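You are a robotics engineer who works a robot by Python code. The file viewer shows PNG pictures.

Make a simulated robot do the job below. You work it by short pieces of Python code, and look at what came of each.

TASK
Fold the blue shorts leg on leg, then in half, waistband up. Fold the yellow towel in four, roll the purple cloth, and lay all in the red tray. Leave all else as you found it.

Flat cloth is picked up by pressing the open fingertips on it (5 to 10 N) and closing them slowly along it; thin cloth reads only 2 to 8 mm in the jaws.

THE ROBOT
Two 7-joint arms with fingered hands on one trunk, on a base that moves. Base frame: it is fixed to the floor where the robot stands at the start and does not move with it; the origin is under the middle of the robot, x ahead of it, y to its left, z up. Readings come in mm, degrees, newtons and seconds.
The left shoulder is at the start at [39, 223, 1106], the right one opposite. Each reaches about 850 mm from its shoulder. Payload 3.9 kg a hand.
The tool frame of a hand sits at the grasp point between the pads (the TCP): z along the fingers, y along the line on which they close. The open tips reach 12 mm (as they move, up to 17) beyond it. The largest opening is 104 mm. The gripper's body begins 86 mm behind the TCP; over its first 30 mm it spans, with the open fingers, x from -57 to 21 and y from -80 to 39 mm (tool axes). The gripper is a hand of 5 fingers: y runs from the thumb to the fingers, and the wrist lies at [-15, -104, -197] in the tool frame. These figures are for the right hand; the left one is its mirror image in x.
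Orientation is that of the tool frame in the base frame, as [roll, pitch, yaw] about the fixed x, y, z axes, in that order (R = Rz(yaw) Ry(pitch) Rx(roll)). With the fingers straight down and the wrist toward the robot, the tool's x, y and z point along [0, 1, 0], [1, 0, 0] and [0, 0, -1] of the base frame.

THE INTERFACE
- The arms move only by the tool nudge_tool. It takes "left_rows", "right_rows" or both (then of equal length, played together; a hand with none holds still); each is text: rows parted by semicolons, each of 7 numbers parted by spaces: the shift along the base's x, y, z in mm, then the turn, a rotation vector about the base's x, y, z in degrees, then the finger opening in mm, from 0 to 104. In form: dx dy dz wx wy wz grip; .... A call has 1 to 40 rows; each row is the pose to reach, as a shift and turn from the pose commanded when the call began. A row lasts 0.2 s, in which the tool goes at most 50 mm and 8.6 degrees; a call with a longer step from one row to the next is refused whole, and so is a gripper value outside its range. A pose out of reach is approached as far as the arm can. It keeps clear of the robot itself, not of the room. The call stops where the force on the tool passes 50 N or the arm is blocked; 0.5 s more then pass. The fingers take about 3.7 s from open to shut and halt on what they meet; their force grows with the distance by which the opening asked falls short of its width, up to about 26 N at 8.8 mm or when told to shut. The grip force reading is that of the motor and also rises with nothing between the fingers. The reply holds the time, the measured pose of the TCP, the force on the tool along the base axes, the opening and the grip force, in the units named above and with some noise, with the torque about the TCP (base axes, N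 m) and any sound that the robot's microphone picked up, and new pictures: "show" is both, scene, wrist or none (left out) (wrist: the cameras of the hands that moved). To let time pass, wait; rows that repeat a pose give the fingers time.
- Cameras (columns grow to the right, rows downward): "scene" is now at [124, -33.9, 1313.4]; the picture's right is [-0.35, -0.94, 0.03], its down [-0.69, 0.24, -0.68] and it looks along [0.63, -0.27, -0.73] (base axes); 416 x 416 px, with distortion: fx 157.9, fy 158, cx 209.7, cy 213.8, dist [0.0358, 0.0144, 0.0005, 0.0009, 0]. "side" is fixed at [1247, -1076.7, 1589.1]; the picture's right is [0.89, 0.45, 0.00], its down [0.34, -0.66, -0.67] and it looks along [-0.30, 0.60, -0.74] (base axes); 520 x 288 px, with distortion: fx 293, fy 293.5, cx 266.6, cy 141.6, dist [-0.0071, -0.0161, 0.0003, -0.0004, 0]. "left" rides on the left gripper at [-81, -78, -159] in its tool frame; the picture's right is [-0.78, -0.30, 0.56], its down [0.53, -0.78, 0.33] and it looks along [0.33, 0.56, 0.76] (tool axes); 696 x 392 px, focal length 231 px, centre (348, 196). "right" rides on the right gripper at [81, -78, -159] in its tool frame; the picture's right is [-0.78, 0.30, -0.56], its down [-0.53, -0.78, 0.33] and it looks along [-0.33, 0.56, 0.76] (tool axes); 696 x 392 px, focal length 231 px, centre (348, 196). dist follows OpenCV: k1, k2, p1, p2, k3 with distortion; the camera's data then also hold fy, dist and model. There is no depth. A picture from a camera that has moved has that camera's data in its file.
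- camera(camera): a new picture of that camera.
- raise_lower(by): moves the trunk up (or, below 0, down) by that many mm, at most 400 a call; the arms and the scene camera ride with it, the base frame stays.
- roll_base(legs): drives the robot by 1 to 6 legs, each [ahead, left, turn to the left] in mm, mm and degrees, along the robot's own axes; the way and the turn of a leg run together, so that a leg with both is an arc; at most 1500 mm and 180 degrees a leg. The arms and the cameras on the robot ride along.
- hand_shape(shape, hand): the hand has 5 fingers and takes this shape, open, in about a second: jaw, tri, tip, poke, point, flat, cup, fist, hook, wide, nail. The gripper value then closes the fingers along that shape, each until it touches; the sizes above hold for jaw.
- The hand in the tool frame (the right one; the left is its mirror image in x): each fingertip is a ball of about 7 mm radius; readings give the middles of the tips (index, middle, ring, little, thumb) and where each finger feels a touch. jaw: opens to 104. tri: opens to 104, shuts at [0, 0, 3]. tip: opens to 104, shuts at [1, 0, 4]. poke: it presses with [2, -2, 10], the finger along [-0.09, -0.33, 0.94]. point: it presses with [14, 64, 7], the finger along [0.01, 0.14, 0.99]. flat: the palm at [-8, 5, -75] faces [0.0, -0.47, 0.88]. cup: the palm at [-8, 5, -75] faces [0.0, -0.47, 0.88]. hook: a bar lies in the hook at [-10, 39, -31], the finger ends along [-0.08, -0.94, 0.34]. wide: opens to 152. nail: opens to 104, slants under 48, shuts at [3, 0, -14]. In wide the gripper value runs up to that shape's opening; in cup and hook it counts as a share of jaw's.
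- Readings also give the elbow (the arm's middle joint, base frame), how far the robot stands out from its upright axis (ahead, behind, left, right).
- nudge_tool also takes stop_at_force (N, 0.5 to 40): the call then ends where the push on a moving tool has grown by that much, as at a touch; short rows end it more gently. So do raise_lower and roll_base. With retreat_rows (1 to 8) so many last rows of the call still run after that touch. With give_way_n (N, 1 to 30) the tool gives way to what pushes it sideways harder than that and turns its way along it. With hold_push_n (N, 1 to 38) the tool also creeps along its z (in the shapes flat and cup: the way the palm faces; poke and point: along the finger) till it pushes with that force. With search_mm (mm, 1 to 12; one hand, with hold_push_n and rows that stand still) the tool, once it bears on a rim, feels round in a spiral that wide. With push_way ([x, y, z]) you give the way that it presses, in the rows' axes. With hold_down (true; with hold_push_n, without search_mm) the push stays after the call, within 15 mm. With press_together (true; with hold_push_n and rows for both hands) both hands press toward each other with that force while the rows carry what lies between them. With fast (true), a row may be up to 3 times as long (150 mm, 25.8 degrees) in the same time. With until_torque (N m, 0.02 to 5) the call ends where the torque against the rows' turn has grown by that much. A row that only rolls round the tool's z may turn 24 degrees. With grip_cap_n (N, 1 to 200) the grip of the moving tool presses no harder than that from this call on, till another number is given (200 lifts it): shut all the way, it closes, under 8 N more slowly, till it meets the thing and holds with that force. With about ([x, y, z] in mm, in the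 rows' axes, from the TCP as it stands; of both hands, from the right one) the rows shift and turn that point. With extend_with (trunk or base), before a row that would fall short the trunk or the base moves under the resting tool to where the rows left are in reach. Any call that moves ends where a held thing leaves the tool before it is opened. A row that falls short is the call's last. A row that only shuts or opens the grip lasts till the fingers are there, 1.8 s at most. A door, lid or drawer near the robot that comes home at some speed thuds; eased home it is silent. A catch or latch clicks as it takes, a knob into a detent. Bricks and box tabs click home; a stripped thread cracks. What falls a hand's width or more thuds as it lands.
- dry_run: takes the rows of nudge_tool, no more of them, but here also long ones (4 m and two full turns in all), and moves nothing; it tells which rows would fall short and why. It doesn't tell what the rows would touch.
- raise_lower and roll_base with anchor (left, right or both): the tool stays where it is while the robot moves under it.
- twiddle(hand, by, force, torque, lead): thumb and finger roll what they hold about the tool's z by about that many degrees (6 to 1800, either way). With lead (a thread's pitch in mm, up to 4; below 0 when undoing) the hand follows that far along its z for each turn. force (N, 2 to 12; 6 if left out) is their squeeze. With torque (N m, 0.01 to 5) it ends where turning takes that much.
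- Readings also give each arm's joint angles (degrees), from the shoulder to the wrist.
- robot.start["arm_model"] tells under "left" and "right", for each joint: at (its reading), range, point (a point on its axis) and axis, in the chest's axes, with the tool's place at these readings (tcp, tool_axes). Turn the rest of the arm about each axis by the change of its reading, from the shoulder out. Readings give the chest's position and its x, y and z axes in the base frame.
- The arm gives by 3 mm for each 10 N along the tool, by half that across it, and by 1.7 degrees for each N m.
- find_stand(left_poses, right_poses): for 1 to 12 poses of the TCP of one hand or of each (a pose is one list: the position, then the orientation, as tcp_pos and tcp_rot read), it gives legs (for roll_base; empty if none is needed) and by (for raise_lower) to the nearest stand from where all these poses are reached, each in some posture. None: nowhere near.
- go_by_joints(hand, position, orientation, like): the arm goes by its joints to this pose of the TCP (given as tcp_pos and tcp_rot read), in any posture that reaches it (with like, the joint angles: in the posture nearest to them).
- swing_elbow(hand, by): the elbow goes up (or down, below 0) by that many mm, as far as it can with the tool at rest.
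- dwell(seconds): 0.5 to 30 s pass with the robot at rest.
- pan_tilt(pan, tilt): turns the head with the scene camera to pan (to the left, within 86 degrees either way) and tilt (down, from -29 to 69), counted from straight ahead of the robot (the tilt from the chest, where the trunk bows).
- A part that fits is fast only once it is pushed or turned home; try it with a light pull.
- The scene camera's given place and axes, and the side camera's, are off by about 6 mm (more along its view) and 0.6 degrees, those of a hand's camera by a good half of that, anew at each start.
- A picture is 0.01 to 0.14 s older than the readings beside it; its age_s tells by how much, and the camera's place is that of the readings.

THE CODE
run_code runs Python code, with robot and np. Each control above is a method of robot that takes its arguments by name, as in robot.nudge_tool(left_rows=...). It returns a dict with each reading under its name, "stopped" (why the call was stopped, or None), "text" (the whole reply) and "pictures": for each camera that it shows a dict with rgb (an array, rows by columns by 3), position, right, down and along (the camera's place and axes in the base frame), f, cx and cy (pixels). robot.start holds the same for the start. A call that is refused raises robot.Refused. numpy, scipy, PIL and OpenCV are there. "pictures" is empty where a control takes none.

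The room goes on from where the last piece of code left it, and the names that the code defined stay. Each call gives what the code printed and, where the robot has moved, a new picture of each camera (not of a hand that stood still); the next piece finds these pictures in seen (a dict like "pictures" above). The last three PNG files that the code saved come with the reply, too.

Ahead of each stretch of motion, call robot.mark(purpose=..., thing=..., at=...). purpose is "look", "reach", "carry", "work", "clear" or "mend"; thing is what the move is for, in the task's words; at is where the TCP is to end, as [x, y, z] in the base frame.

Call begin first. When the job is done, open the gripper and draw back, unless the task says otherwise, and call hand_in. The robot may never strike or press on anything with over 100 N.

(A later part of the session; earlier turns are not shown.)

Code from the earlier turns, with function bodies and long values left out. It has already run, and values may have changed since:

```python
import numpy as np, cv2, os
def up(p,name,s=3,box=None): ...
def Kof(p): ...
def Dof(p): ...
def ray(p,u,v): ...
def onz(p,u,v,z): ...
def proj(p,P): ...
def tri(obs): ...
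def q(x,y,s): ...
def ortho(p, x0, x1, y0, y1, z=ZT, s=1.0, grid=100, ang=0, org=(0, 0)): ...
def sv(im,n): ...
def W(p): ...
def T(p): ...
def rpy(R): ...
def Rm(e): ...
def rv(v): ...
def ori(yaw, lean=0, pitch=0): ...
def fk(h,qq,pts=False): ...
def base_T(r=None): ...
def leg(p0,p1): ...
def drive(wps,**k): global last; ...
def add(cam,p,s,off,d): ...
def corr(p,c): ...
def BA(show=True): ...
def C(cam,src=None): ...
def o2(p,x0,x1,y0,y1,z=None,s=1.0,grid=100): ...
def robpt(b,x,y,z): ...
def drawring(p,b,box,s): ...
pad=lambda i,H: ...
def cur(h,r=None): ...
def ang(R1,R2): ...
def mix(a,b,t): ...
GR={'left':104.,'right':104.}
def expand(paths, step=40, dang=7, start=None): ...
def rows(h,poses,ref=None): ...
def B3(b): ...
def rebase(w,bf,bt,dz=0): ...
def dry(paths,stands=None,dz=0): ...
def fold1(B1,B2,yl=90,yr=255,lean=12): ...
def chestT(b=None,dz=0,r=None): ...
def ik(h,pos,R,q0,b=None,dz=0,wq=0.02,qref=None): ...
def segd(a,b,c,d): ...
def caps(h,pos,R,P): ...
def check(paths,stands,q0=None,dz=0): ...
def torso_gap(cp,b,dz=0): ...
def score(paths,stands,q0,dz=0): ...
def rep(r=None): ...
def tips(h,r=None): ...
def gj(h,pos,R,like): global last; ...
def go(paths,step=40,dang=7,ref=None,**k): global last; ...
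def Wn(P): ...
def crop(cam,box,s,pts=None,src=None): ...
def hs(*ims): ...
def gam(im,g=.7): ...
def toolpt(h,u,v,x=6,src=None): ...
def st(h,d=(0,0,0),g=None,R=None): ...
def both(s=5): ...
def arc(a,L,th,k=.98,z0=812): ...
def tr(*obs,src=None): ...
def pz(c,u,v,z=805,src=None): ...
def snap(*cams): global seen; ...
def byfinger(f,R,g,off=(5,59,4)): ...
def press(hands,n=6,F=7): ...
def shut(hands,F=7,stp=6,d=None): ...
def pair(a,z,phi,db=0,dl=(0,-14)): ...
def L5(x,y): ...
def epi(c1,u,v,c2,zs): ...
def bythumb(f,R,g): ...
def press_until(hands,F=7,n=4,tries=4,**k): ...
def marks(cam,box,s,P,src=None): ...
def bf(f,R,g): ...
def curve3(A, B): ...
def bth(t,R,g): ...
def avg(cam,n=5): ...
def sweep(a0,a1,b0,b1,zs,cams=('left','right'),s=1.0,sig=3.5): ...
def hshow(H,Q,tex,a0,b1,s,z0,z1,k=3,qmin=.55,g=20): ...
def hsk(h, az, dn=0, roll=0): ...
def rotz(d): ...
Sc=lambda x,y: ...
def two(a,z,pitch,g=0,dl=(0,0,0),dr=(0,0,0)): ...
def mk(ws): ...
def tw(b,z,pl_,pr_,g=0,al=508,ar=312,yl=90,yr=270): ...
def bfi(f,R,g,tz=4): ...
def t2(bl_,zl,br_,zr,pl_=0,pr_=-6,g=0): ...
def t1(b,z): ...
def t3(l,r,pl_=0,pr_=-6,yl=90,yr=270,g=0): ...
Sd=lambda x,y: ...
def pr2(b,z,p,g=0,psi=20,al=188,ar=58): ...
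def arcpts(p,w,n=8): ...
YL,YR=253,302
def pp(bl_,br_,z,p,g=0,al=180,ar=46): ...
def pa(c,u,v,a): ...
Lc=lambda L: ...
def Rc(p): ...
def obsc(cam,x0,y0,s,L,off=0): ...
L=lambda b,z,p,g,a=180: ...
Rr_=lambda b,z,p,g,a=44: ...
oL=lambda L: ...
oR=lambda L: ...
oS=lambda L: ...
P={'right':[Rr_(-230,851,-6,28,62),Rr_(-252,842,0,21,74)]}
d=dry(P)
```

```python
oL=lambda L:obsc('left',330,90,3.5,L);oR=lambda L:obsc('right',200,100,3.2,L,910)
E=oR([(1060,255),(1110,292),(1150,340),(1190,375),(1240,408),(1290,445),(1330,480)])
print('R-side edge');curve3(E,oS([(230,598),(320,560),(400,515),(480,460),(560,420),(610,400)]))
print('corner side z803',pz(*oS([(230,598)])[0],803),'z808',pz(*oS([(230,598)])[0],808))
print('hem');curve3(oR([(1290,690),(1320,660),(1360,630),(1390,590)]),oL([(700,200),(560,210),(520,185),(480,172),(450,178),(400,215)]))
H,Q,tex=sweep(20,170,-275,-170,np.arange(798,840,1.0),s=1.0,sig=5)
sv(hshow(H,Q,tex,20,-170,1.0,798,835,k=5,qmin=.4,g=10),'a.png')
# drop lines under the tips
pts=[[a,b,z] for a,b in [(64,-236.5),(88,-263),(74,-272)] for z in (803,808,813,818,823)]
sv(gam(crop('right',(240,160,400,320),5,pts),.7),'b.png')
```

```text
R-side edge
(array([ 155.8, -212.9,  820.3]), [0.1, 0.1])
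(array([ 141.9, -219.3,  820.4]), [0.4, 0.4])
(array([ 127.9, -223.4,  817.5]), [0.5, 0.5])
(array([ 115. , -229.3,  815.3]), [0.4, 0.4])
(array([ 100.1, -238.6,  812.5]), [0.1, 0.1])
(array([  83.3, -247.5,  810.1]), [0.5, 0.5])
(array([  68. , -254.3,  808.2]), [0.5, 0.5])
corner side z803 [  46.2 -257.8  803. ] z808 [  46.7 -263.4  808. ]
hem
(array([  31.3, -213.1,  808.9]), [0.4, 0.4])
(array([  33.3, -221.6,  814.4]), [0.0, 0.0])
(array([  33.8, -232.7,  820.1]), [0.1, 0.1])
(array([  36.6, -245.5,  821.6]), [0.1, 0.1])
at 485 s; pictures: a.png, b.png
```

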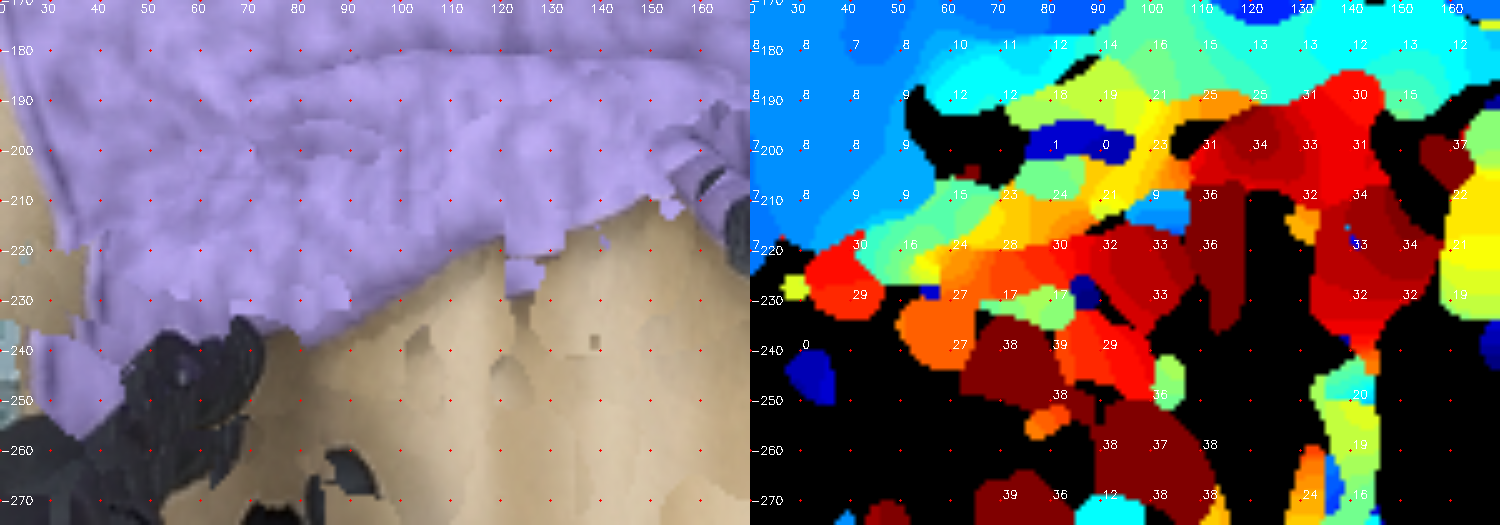

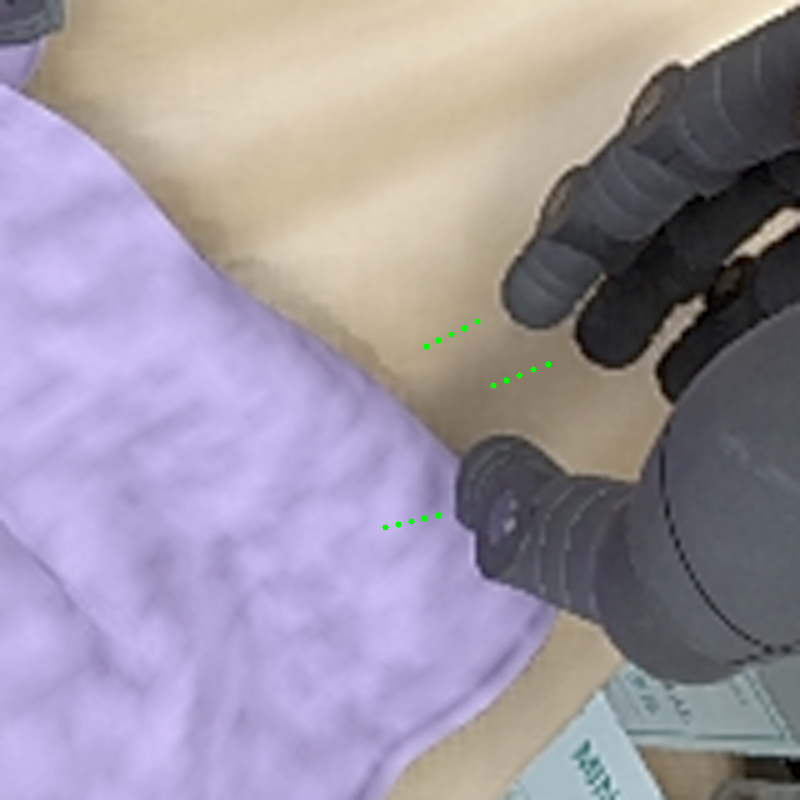

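```python
P={'right':[Rr_(-256,830,-3,19,75),Rr_(-256,818,-3,19,75)]}
d=dry(P);print(d)
if 'every row' in d:
    go(P)
    press_until(['right'],7)
    rep();print(tips('right'))
    avg('left',3);avg('right',4)
    sv(hs(gam(crop('left',(330,90,590,290),3.5),0.8),gam(crop('right',(200,100,420,320),3.2),0.7)),'a.png')
```

```text
every row is in reach
pressed [7.3] [[75.5, -257.2, 813.7]] [19.6]
t 487.0 stopped: None base [119.9 378.2 -88.9] chest z 1215.4
left [ 176.9 -203.6  836.7] y [-0.24 -0.78  0.58] z [-0.17 -0.55 -0.82] F [0.5 0.3 0.6] w 0.0 gf 26.1 q [40, 27, -68, 88, -23, -37, 77]
right [  75.5 -257.2  813.7] y [ 0.53 -0.85  0.05] z [ 0.03 -0.04 -1.  ] F [-1.1  1.1  7.3] w 19.6 gf 0.1 q [70, 17, -93, 55, 67, -33, 17]
  * left_mean force : [0.28, 0.47, 0.49]
  * right_mean force : [-0.55, 0.06, 3.72]
  * right joints allow a turn about the tool's z of : [90.0, 0.0]
[[  89.4 -267.7  810.2]
 [  75.5 -278.1  810.8]
 [  61.2 -286.7  814. ]
 [  49.5 -295.7  826.2]
 [  66.5 -241.9  809.8]]
at 487 s; pictures: scene, right, side, a.png
```

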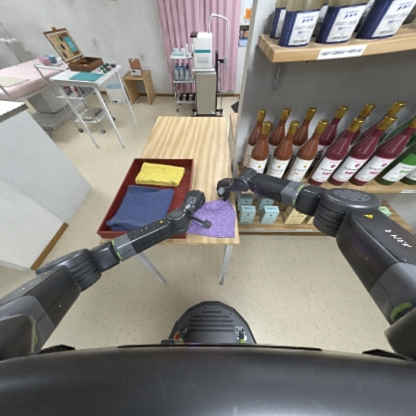

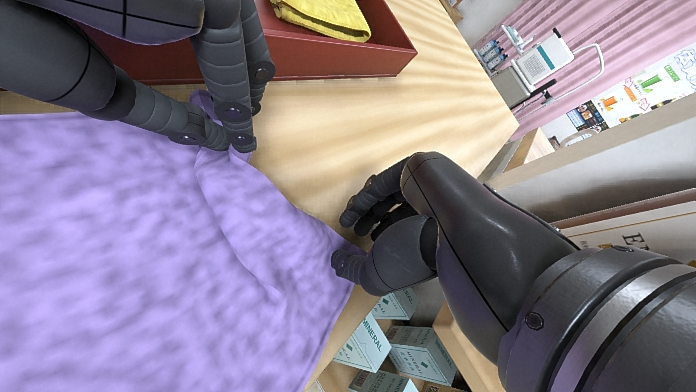

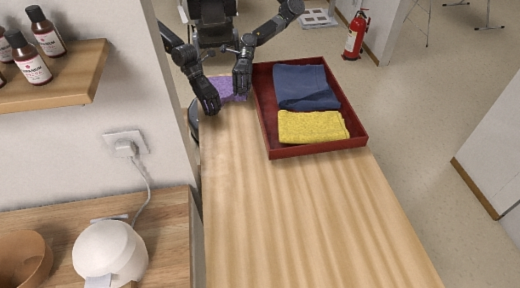

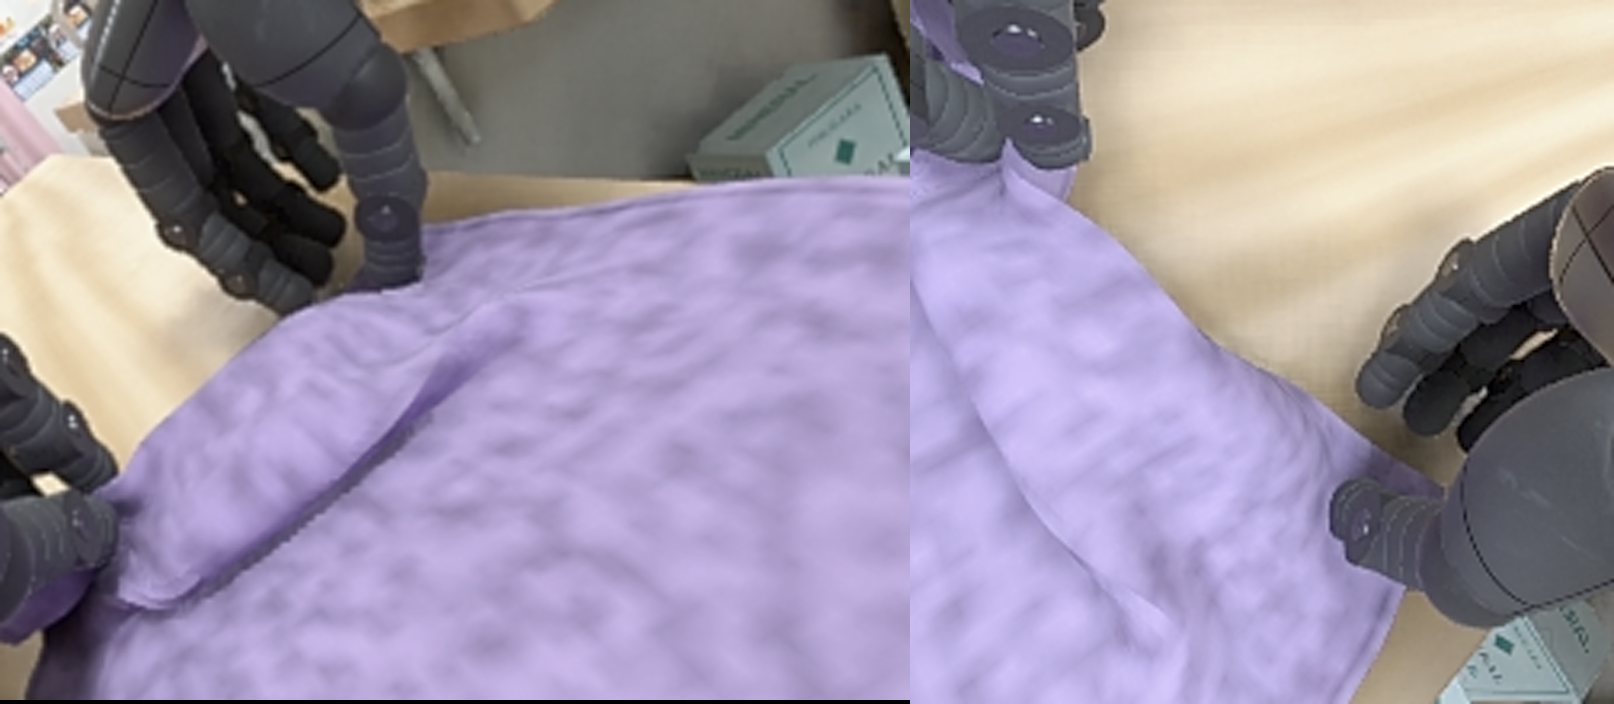

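```python
oR=lambda L:obsc('right',200,100,3.2,L,910)
print([pz(*o,803) for o in oR([(1290,385),(1350,430),(1440,480)])])
p,R=cur('right');y=ori(YR,0,0)[:,1]
R1=ori(YR,0,0)
ws=[(p+np.array([0,0,-1.0]),R1,19)]*2+[(p-y*(19-g)/2*0.8+np.array([0,0,-1.0]),R1,g if g>=7 else 0) for g in (15,11,7,3,0,0,0,0)]
go({'right':ws},hold_push_n=8)
rep();print(tips('right'))
avg('left',3);avg('right',4)
sv(hs(gam(crop('left',(330,90,590,290),3.5),0.8),gam(crop('right',(200,100,420,320),3.2),0.7)),'a.png')
```

```text
[array([  99.9, -250.9,  803. ]), array([  81., -260.,  803.]), array([  54.4, -278. ,  803. ])]
t 489.5 stopped: None base [119.9 378.2 -88.9] chest z 1215.3
left [ 177.2 -204.   836.4] y [-0.24 -0.78  0.58] z [-0.17 -0.55 -0.82] F [0.6 0.2 0.5] w 0.0 gf 26.0 q [40, 27, -68, 87, -23, -37, 77]
right [  72.9 -251.3  812.2] y [ 0.53 -0.85  0.  ] z [-0. -0. -1.] F [1.1 1.  7.1] w 0.0 gf 26.4 q [71, 17, -93, 55, 68, -36, 16]
  * left_mean force : [0.28, 0.45, 0.5]
  * right_mean force : [1.03, -0.01, 8.88]
  * right joints allow a turn about the tool's z of : [80.0, 0.0]
[[  76.3 -246.5  810.7]
 [  66.3 -259.1  806.9]
 [  49.  -266.   811.2]
 [  37.5 -276.   824.4]
 [  68.9 -251.   810.4]]
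at 490 s; pictures: scene, right, side, a.png
```

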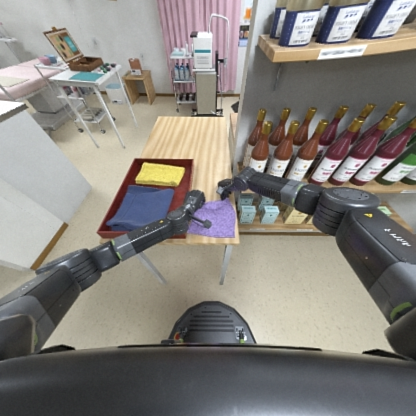

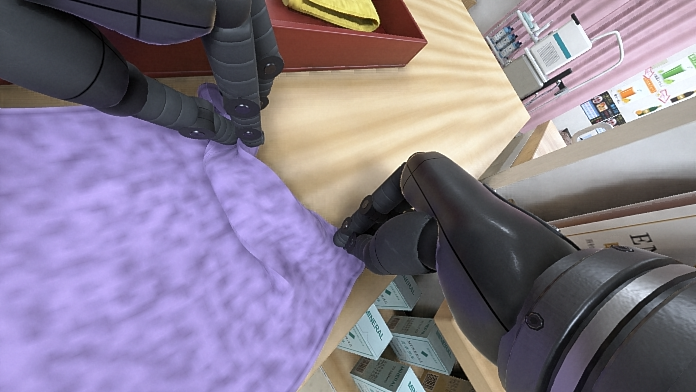

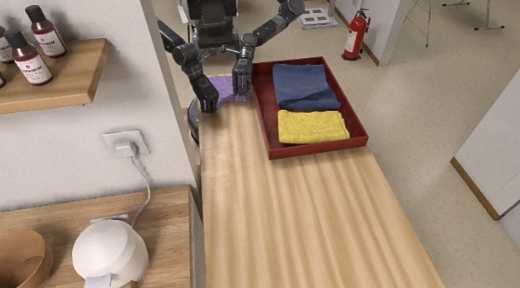

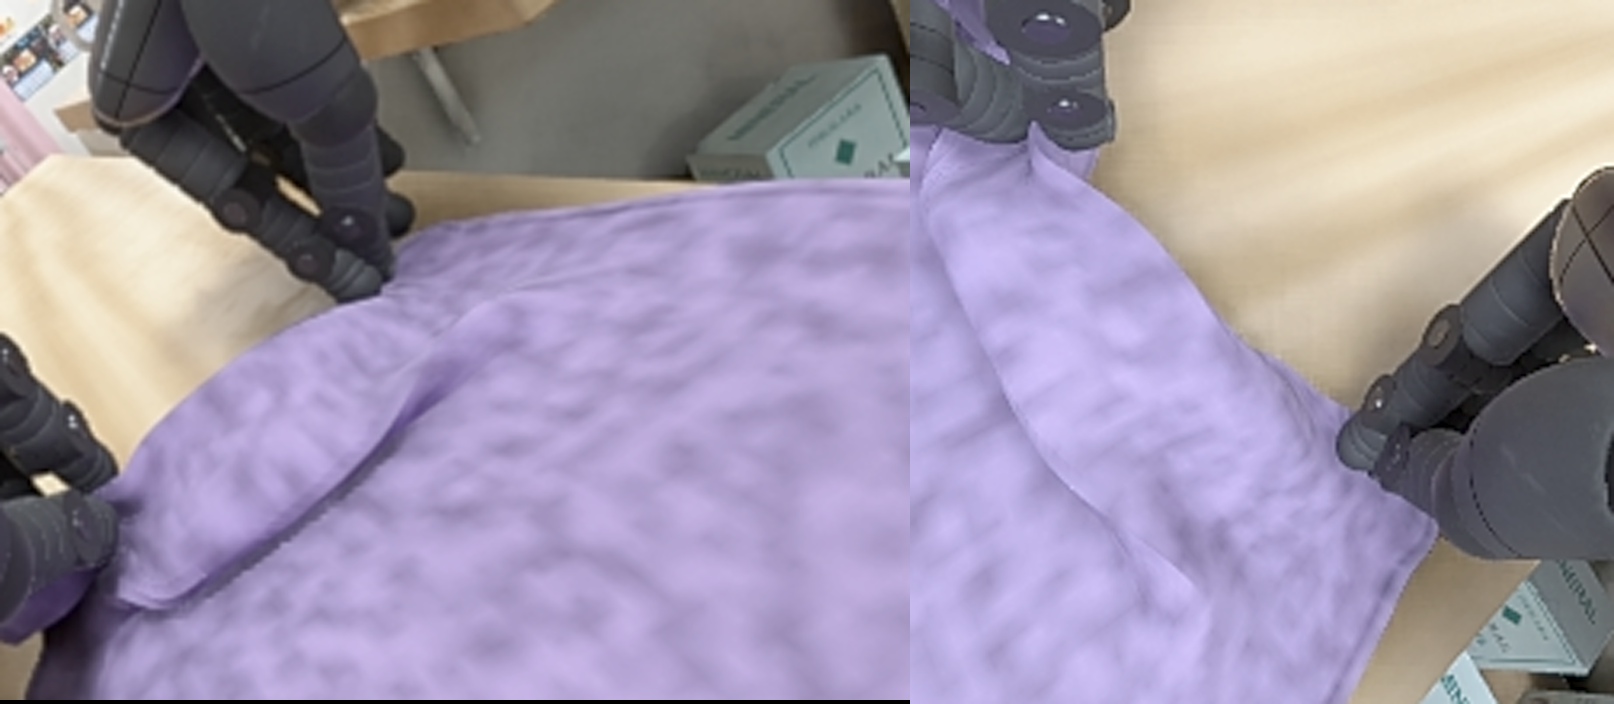

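```python
robot.mark(purpose='work',thing='purple cloth',at=W([50,-252,846]).tolist())
GR['right']=0
P={'left':[L(-212,842,-33,0,177),L(-226,847,-30,0,178),L(-240,850,-27,0,179)],'right':[Rr_(-252,822,-2,0,70),Rr_(-252,831,-5,0,65),Rr_(-252,838,-8,0,59)]}
d=dry(P);print(d)
if 'every row' in d:
    go(P);rep();print(tips('right'))
    avg('left',3);avg('right',4);avg('side',3)
    sv(hs(gam(crop('left',(300,90,560,290),3.5),0.8),gam(crop('right',(200,100,420,320),3.2),0.7)),'a.png')
    sv(gam(crop('side',(190,70,260,120),14),.7),'c.png')
```

```text
every row is in reach
t 491.5 stopped: None base [119.9 378.2 -88.9] chest z 1215.3
left [ 178.2 -240.2  850.1] y [-0.26 -0.85  0.45] z [-0.13 -0.43 -0.89] F [0.5 0.5 0.5] w 0.0 gf 25.9 q [53, 26, -75, 81, 0, -38, 68]
right [  57.  -251.1  833.8] y [ 0.52 -0.84  0.14] z [ 0.07 -0.11 -0.99] F [-0.1 -0.   0. ] w 0.0 gf 3.2 q [70, 24, -92, 66, 58, -31, 25]
  * left joints allow a turn about the tool's z of : [120.0, -140.0]
  * right joints allow a turn about the tool's z of : [110.0, 0.0]
[[  64.1 -249.7  830.3]
 [  49.2 -262.2  828.9]
 [  34.4 -267.7  832.9]
 [  22.6 -277.7  846.9]
 [  54.2 -251.8  833.3]]
at 492 s; pictures: scene, right, left, side, a.png, c.png
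```

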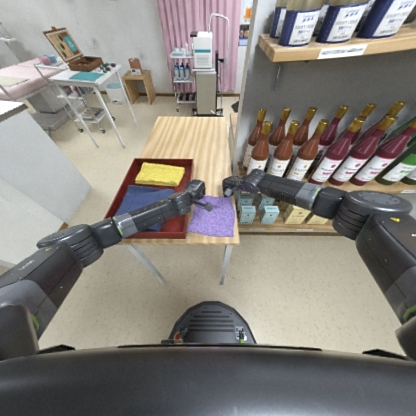

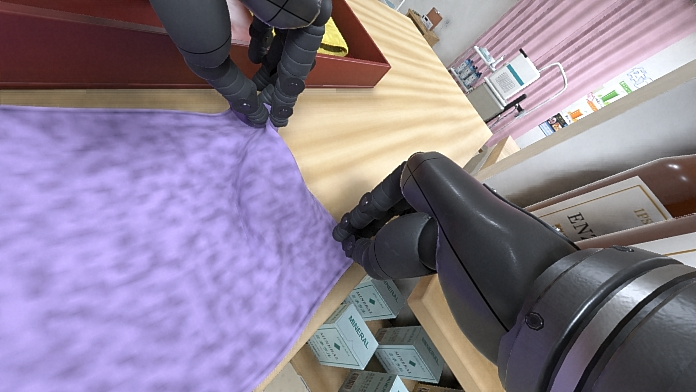

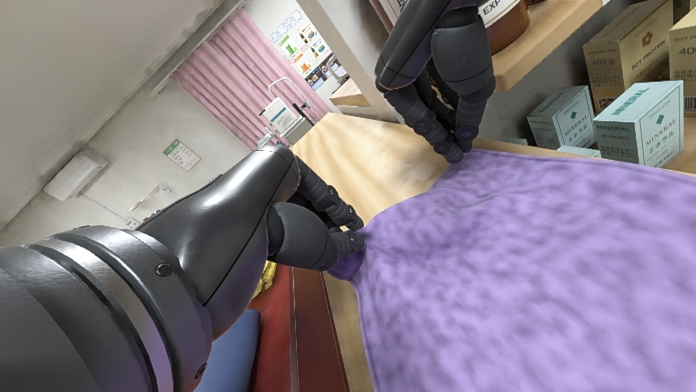

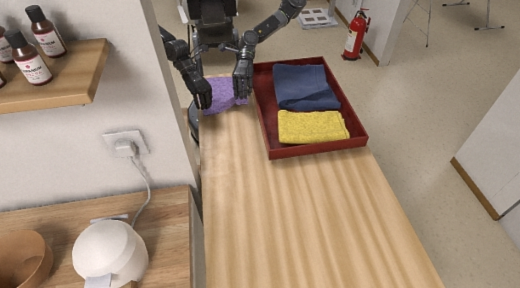

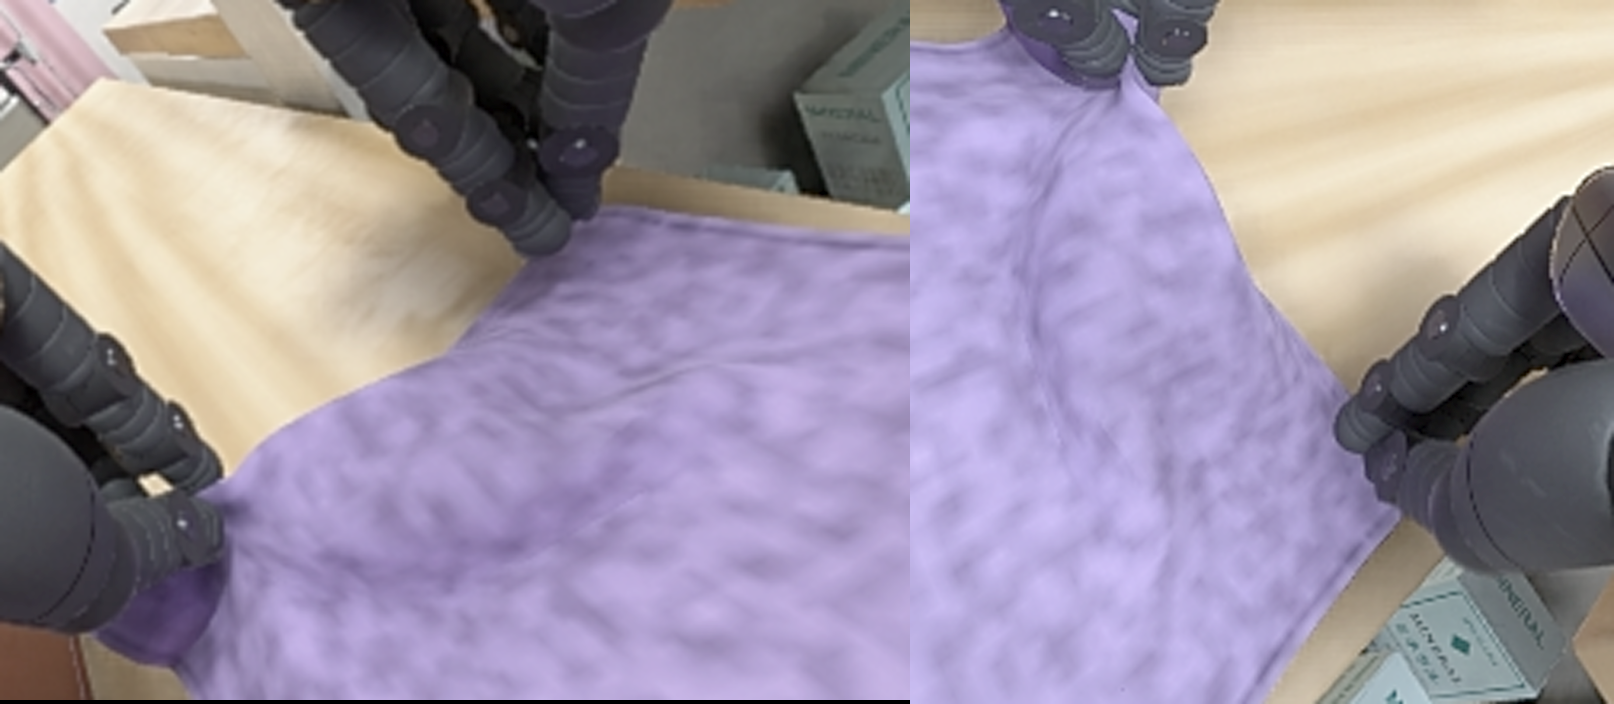

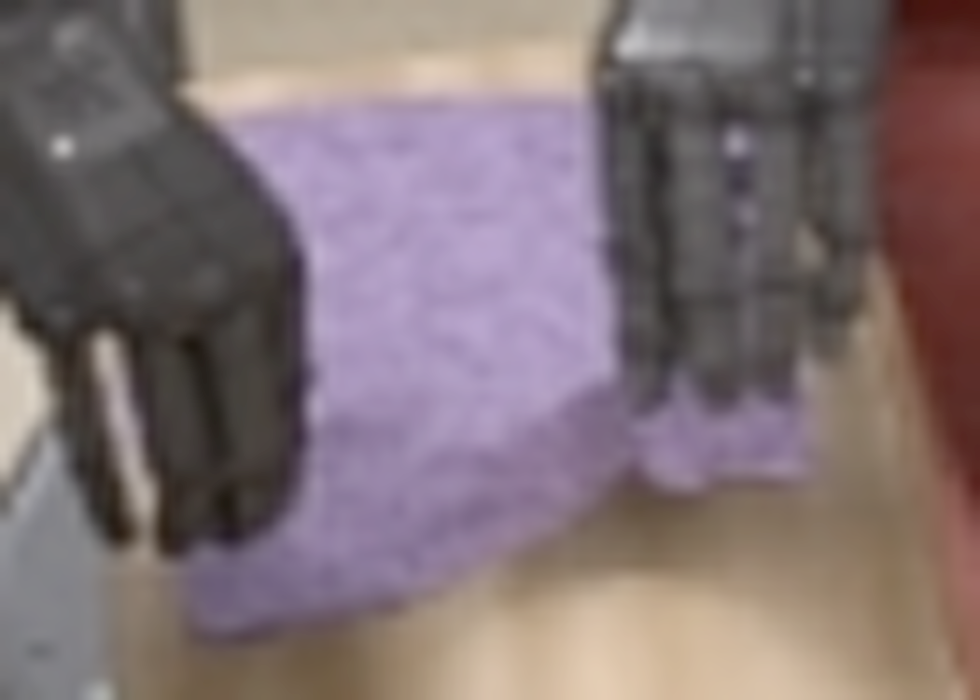

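```python
E=oR([(1160,100),(1200,170),(1230,240),(1255,285),(1300,345),(1345,400)])
Sb=oS([(190,640),(300,632),(400,605),(480,565),(560,515),(630,450),(680,400)])
print('R-side');curve3(E,Sb)
print('side z803',[pz(*o,803).tolist() for o in Sb])
oL=lambda L:obsc('left',300,90,3.5,L)
print('L-side');curve3(oL([(230,478),(280,425),(360,385),(440,355),(480,315),(520,265)]),Sb)
H,Q,tex=sweep(20,230,-290,-160,np.arange(798,855,1.0),s=1.0,sig=5)
sv(hshow(H,Q,tex,20,-160,1.0,798,850,k=4,qmin=.4,g=10),'a.png')
avg('scene',4)
sv(hs(gam(o2(C('side'),-20,260,-300,10,803,2.5,50),.7),o2(C('scene'),-20,260,-300,10,803,2.5,50)),'b.png')
```

```text
R-side
(array([ 164. , -250.3,  836.6]), [0.2, 0.2])
(array([ 146.2, -258.1,  825.7]), [0.5, 0.5])
(array([ 127.5, -262.1,  815.4]), [0.5, 0.5])
(array([ 114. , -265.2,  810.1]), [0.1, 0.1])
(array([  92.5, -271.3,  805.3]), [0.5, 0.5])
(array([  70.1, -275.4,  804.4]), [0.1, 0.1])
side z803 [[34.7, -273.1, 803.0], [64.8, -275.0, 803.0], [92.8, -268.8, 803.0], [116.1, -256.0, 803.0], [140.2, -238.8, 803.0], [162.8, -214.1, 803.0], [179.5, -194.3, 803.0]]
L-side
(array([ 164.4, -252.6,  838.6]), [0.3, 0.3])
(array([ 145.8, -265.6,  832. ]), [0.2, 0.2])
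(array([ 121. , -272. ,  819.9]), [0.4, 0.4])
(array([  97.5, -272.8,  808.6]), [0.4, 0.4])
(array([  80.5, -276.4,  807.3]), [0.3, 0.3])
(array([  62.1, -280.4,  808.2]), [0.5, 0.5])
at 492 s; pictures: a.png, b.png
```

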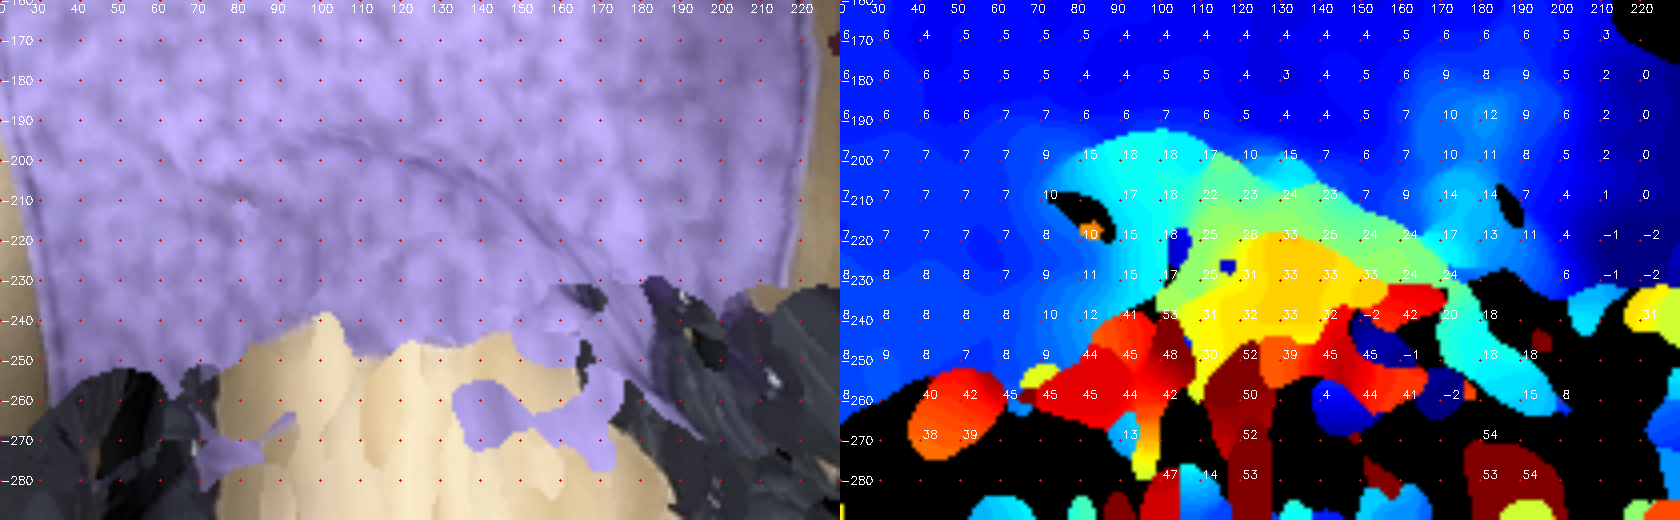

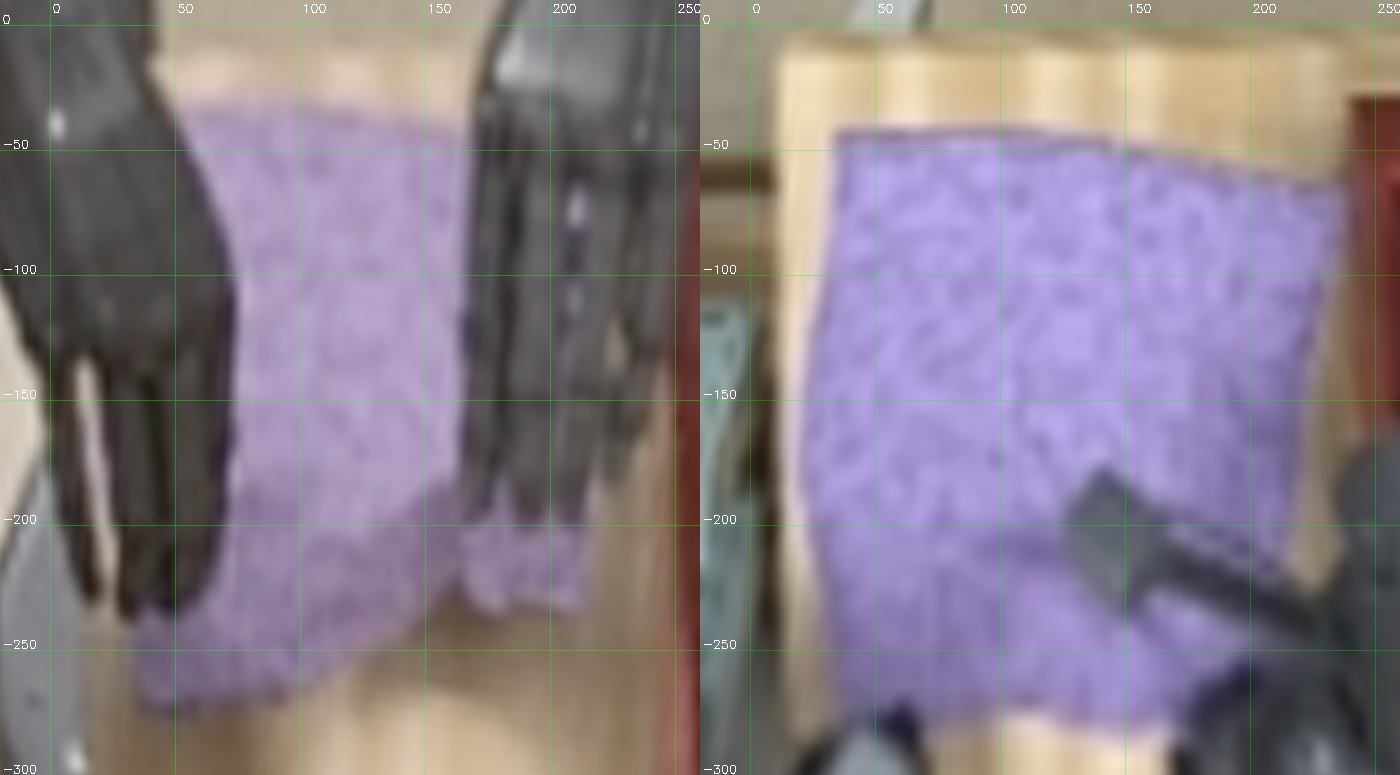

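```python
robot.mark(purpose='mend',thing='purple cloth',at=W([60,-261,813]).tolist())
P={'right':[Rr_(-255,833,-6,12,58),Rr_(-260,830,-5,20,60),Rr_(-261,824,-4,20,60),Rr_(-261,818,-4,20,60)]}
d=dry(P);print(d)
if 'every row' in d:
    go(P)
    press_until(['right'],8)
    rep();print(tips('right'))
    avg('left',3);avg('right',4)
    sv(hs(gam(crop('left',(380,90,560,230),5),0.8),gam(crop('right',(270,170,420,320),4.6),0.7)),'a.png')
```

```text
every row is in reach
pressed [7.1] [[60.9, -261.7, 813.6]] [21.5]
t 494.4 stopped: None base [119.9 378.2 -88.9] chest z 1215.3
left [ 178.  -239.9  850.1] y [-0.26 -0.85  0.45] z [-0.13 -0.43 -0.89] F [0.5 0.3 0.2] w 0.0 gf 26.3 q [53, 25, -75, 81, 0, -38, 68]
right [  60.9 -261.7  813.6] y [ 0.53 -0.85  0.07] z [ 0.04 -0.06 -1.  ] F [-1.8  1.3  7.1] w 21.5 gf 0.0 q [70, 19, -92, 56, 67, -31, 16]
  * left_mean force : [0.13, 0.63, 0.43]
  * right_mean force : [-1.31, 0.27, 4.96]
  * right joints allow a turn about the tool's z of : [90.0, 0.0]
[[  74.9 -272.8  810.8]
 [  60.7 -282.1  809.8]
 [  46.1 -290.4  813.4]
 [  35.1 -300.   827. ]
 [  50.2 -246.5  810.3]]
at 494 s; pictures: scene, right, side, a.png
```

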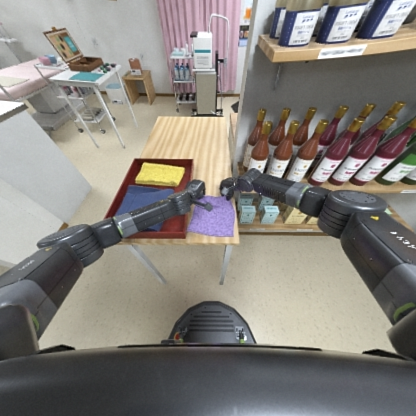

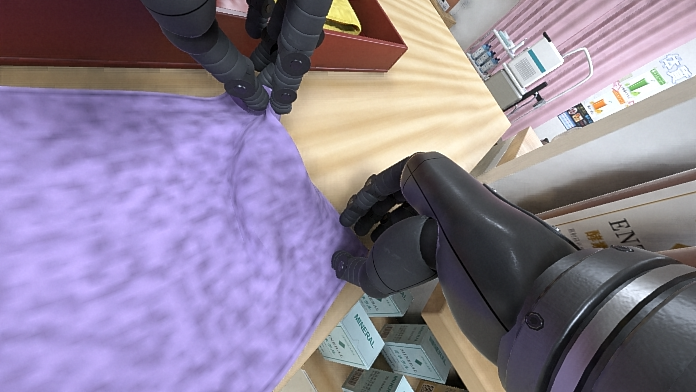

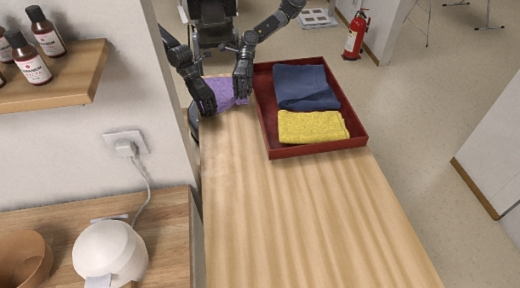

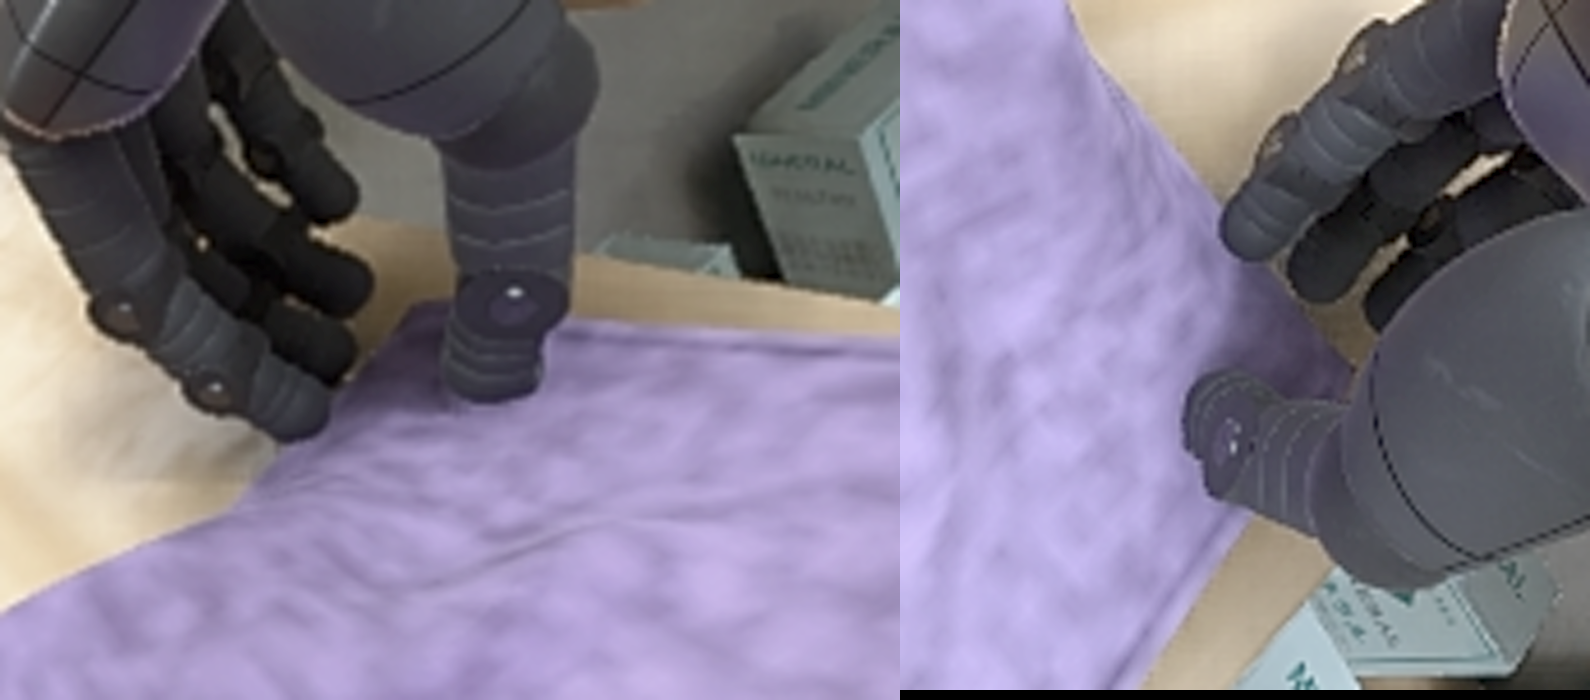

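```python
go({'right':[st('right',g=g) for g in (17,14,10,7,0,0,0)]},hold_push_n=8)
rep();print(tips('right'))
avg('left',3);avg('right',4)
sv(hs(gam(crop('left',(380,90,560,230),5),0.8),gam(crop('right',(270,170,420,320),4.6),0.7)),'a.png')
```

```text
t 497.4 stopped: None base [119.9 378.2 -88.9] chest z 1215.3
left [ 178.3 -240.   850.2] y [-0.26 -0.85  0.45] z [-0.13 -0.43 -0.89] F [0.2 0.2 0.2] w 0.0 gf 25.6 q [53, 25, -75, 81, 0, -38, 68]
right [  63.1 -261.7  810.9] y [ 0.53 -0.84  0.08] z [ 0.04 -0.07 -1.  ] F [1.1 0.7 5.8] w 4.1 gf 26.2 q [70, 19, -92, 56, 67, -31, 15]
  * left_mean force : [0.07, 0.4, 0.27]
  * right_mean force : [0.13, 0.29, 7.11]
  * right joints allow a turn about the tool's z of : [90.0, 0.0]
[[  71.7 -270.1  808.1]
 [  55.4 -272.7  809.8]
 [  42.2 -279.2  810.4]
 [  29.1 -288.3  823.1]
 [  66.2 -264.2  813.8]]
at 498 s; pictures: scene, right, side, a.png
```

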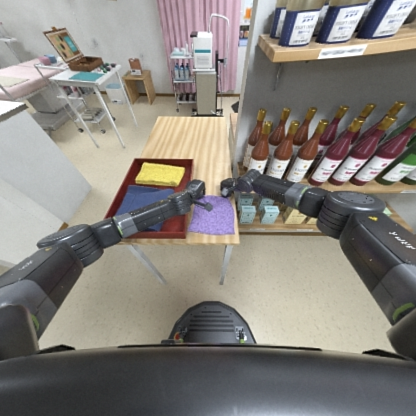

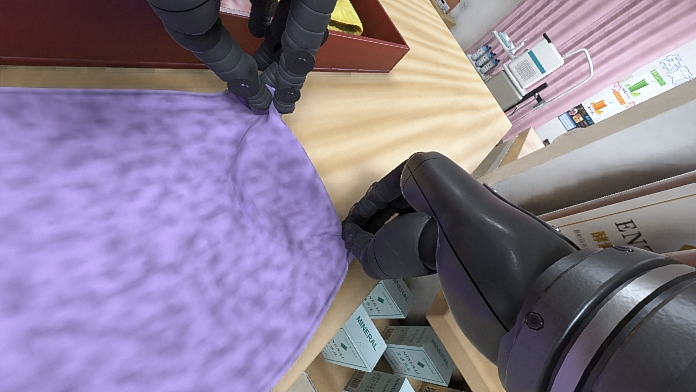

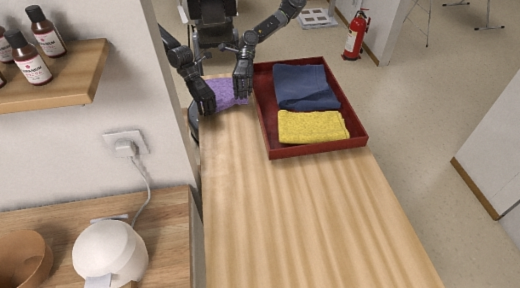

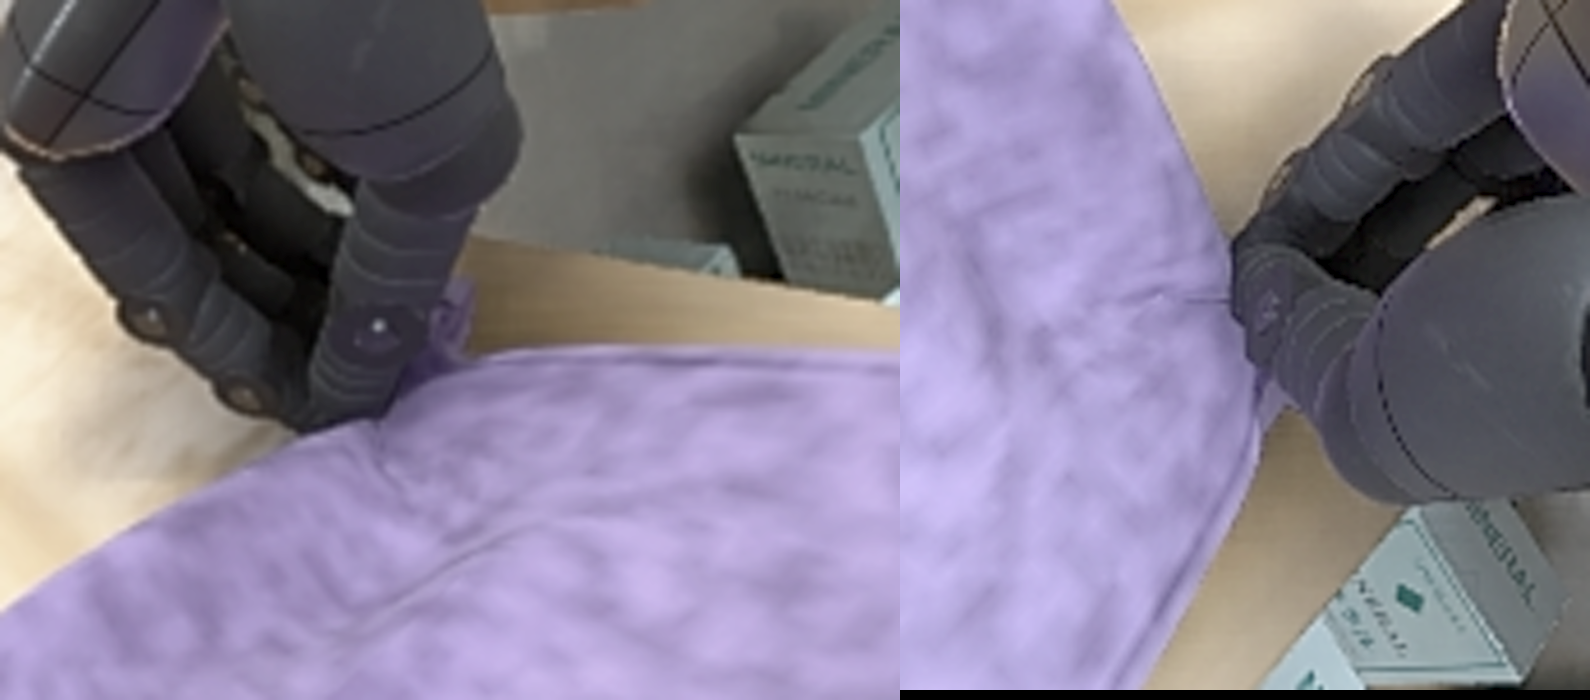

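```python
robot.mark(purpose='work',thing='purple cloth',at=W([48,-250,838]).tolist())
GR['right']=0
P={'left':[L(-248,850,-26,0,178),L(-257,849,-25,0,179),L(-263,849,-24,0,180),L(-262,851,-24,0,180)],'right':[Rr_(-262,822,-6,0,61),Rr_(-260,831,-11,0,56),Rr_(-256,838,-17,0,51),Rr_(-251,843,-22,0,48)]}
d=dry(P);print(d)
if 'every row' in d:
    go(P);rep();print(tips('right'))
    avg('left',3);avg('right',4);avg('side',3);avg('scene',3)
    sv(hs(gam(crop('left',(300,90,560,290),3.5),0.8),gam(crop('right',(180,80,420,320),2.9),0.7)),'a.png')
    sv(gam(crop('side',(190,70,260,120),14),.7),'c.png')
    sv(hs(gam(o2(C('side'),-20,260,-300,10,803,2.5,50),.7),o2(C('scene'),-20,260,-300,10,803,2.5,50)),'b.png')
```

```text
every row is in reach
t 498.8 stopped: stopped in row 4 (right hand): the held thing left the tool; the commanded pose is now the measured one base [119.9 378.2 -88.9] chest z 1215.3
left [ 179.3 -263.2  849.5] y [-0.27 -0.87  0.41] z [-0.12 -0.39 -0.91] F [0.5 0.3 0.2] w 0.0 gf 25.9 q [57, 23, -77, 74, 8, -36, 63]
right [  47.5 -254.7  835.9] y [ 0.5  -0.81  0.31] z [ 0.16 -0.26 -0.95] F [-0.4 -0.1  0. ] w 0.0 gf 14.4 q [63, 29, -85, 71, 40, -23, 35]
  * left joints allow a turn about the tool's z of : [90.0, -110.0]
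  * right joints allow a turn about the tool's z of : [130.0, -10.0]
  * stopped in row 4 (right hand) : the held thing left the tool; the commanded pose is now the measured one
[[  51.1 -252.2  834.7]
 [  39.1 -263.7  835.6]
 [  26.2 -271.5  836.2]
 [  12.8 -277.9  849.8]
 [  50.9 -266.1  845.8]]
at 499 s; pictures: scene, right, left, side, a.png, c.png, b.png
```

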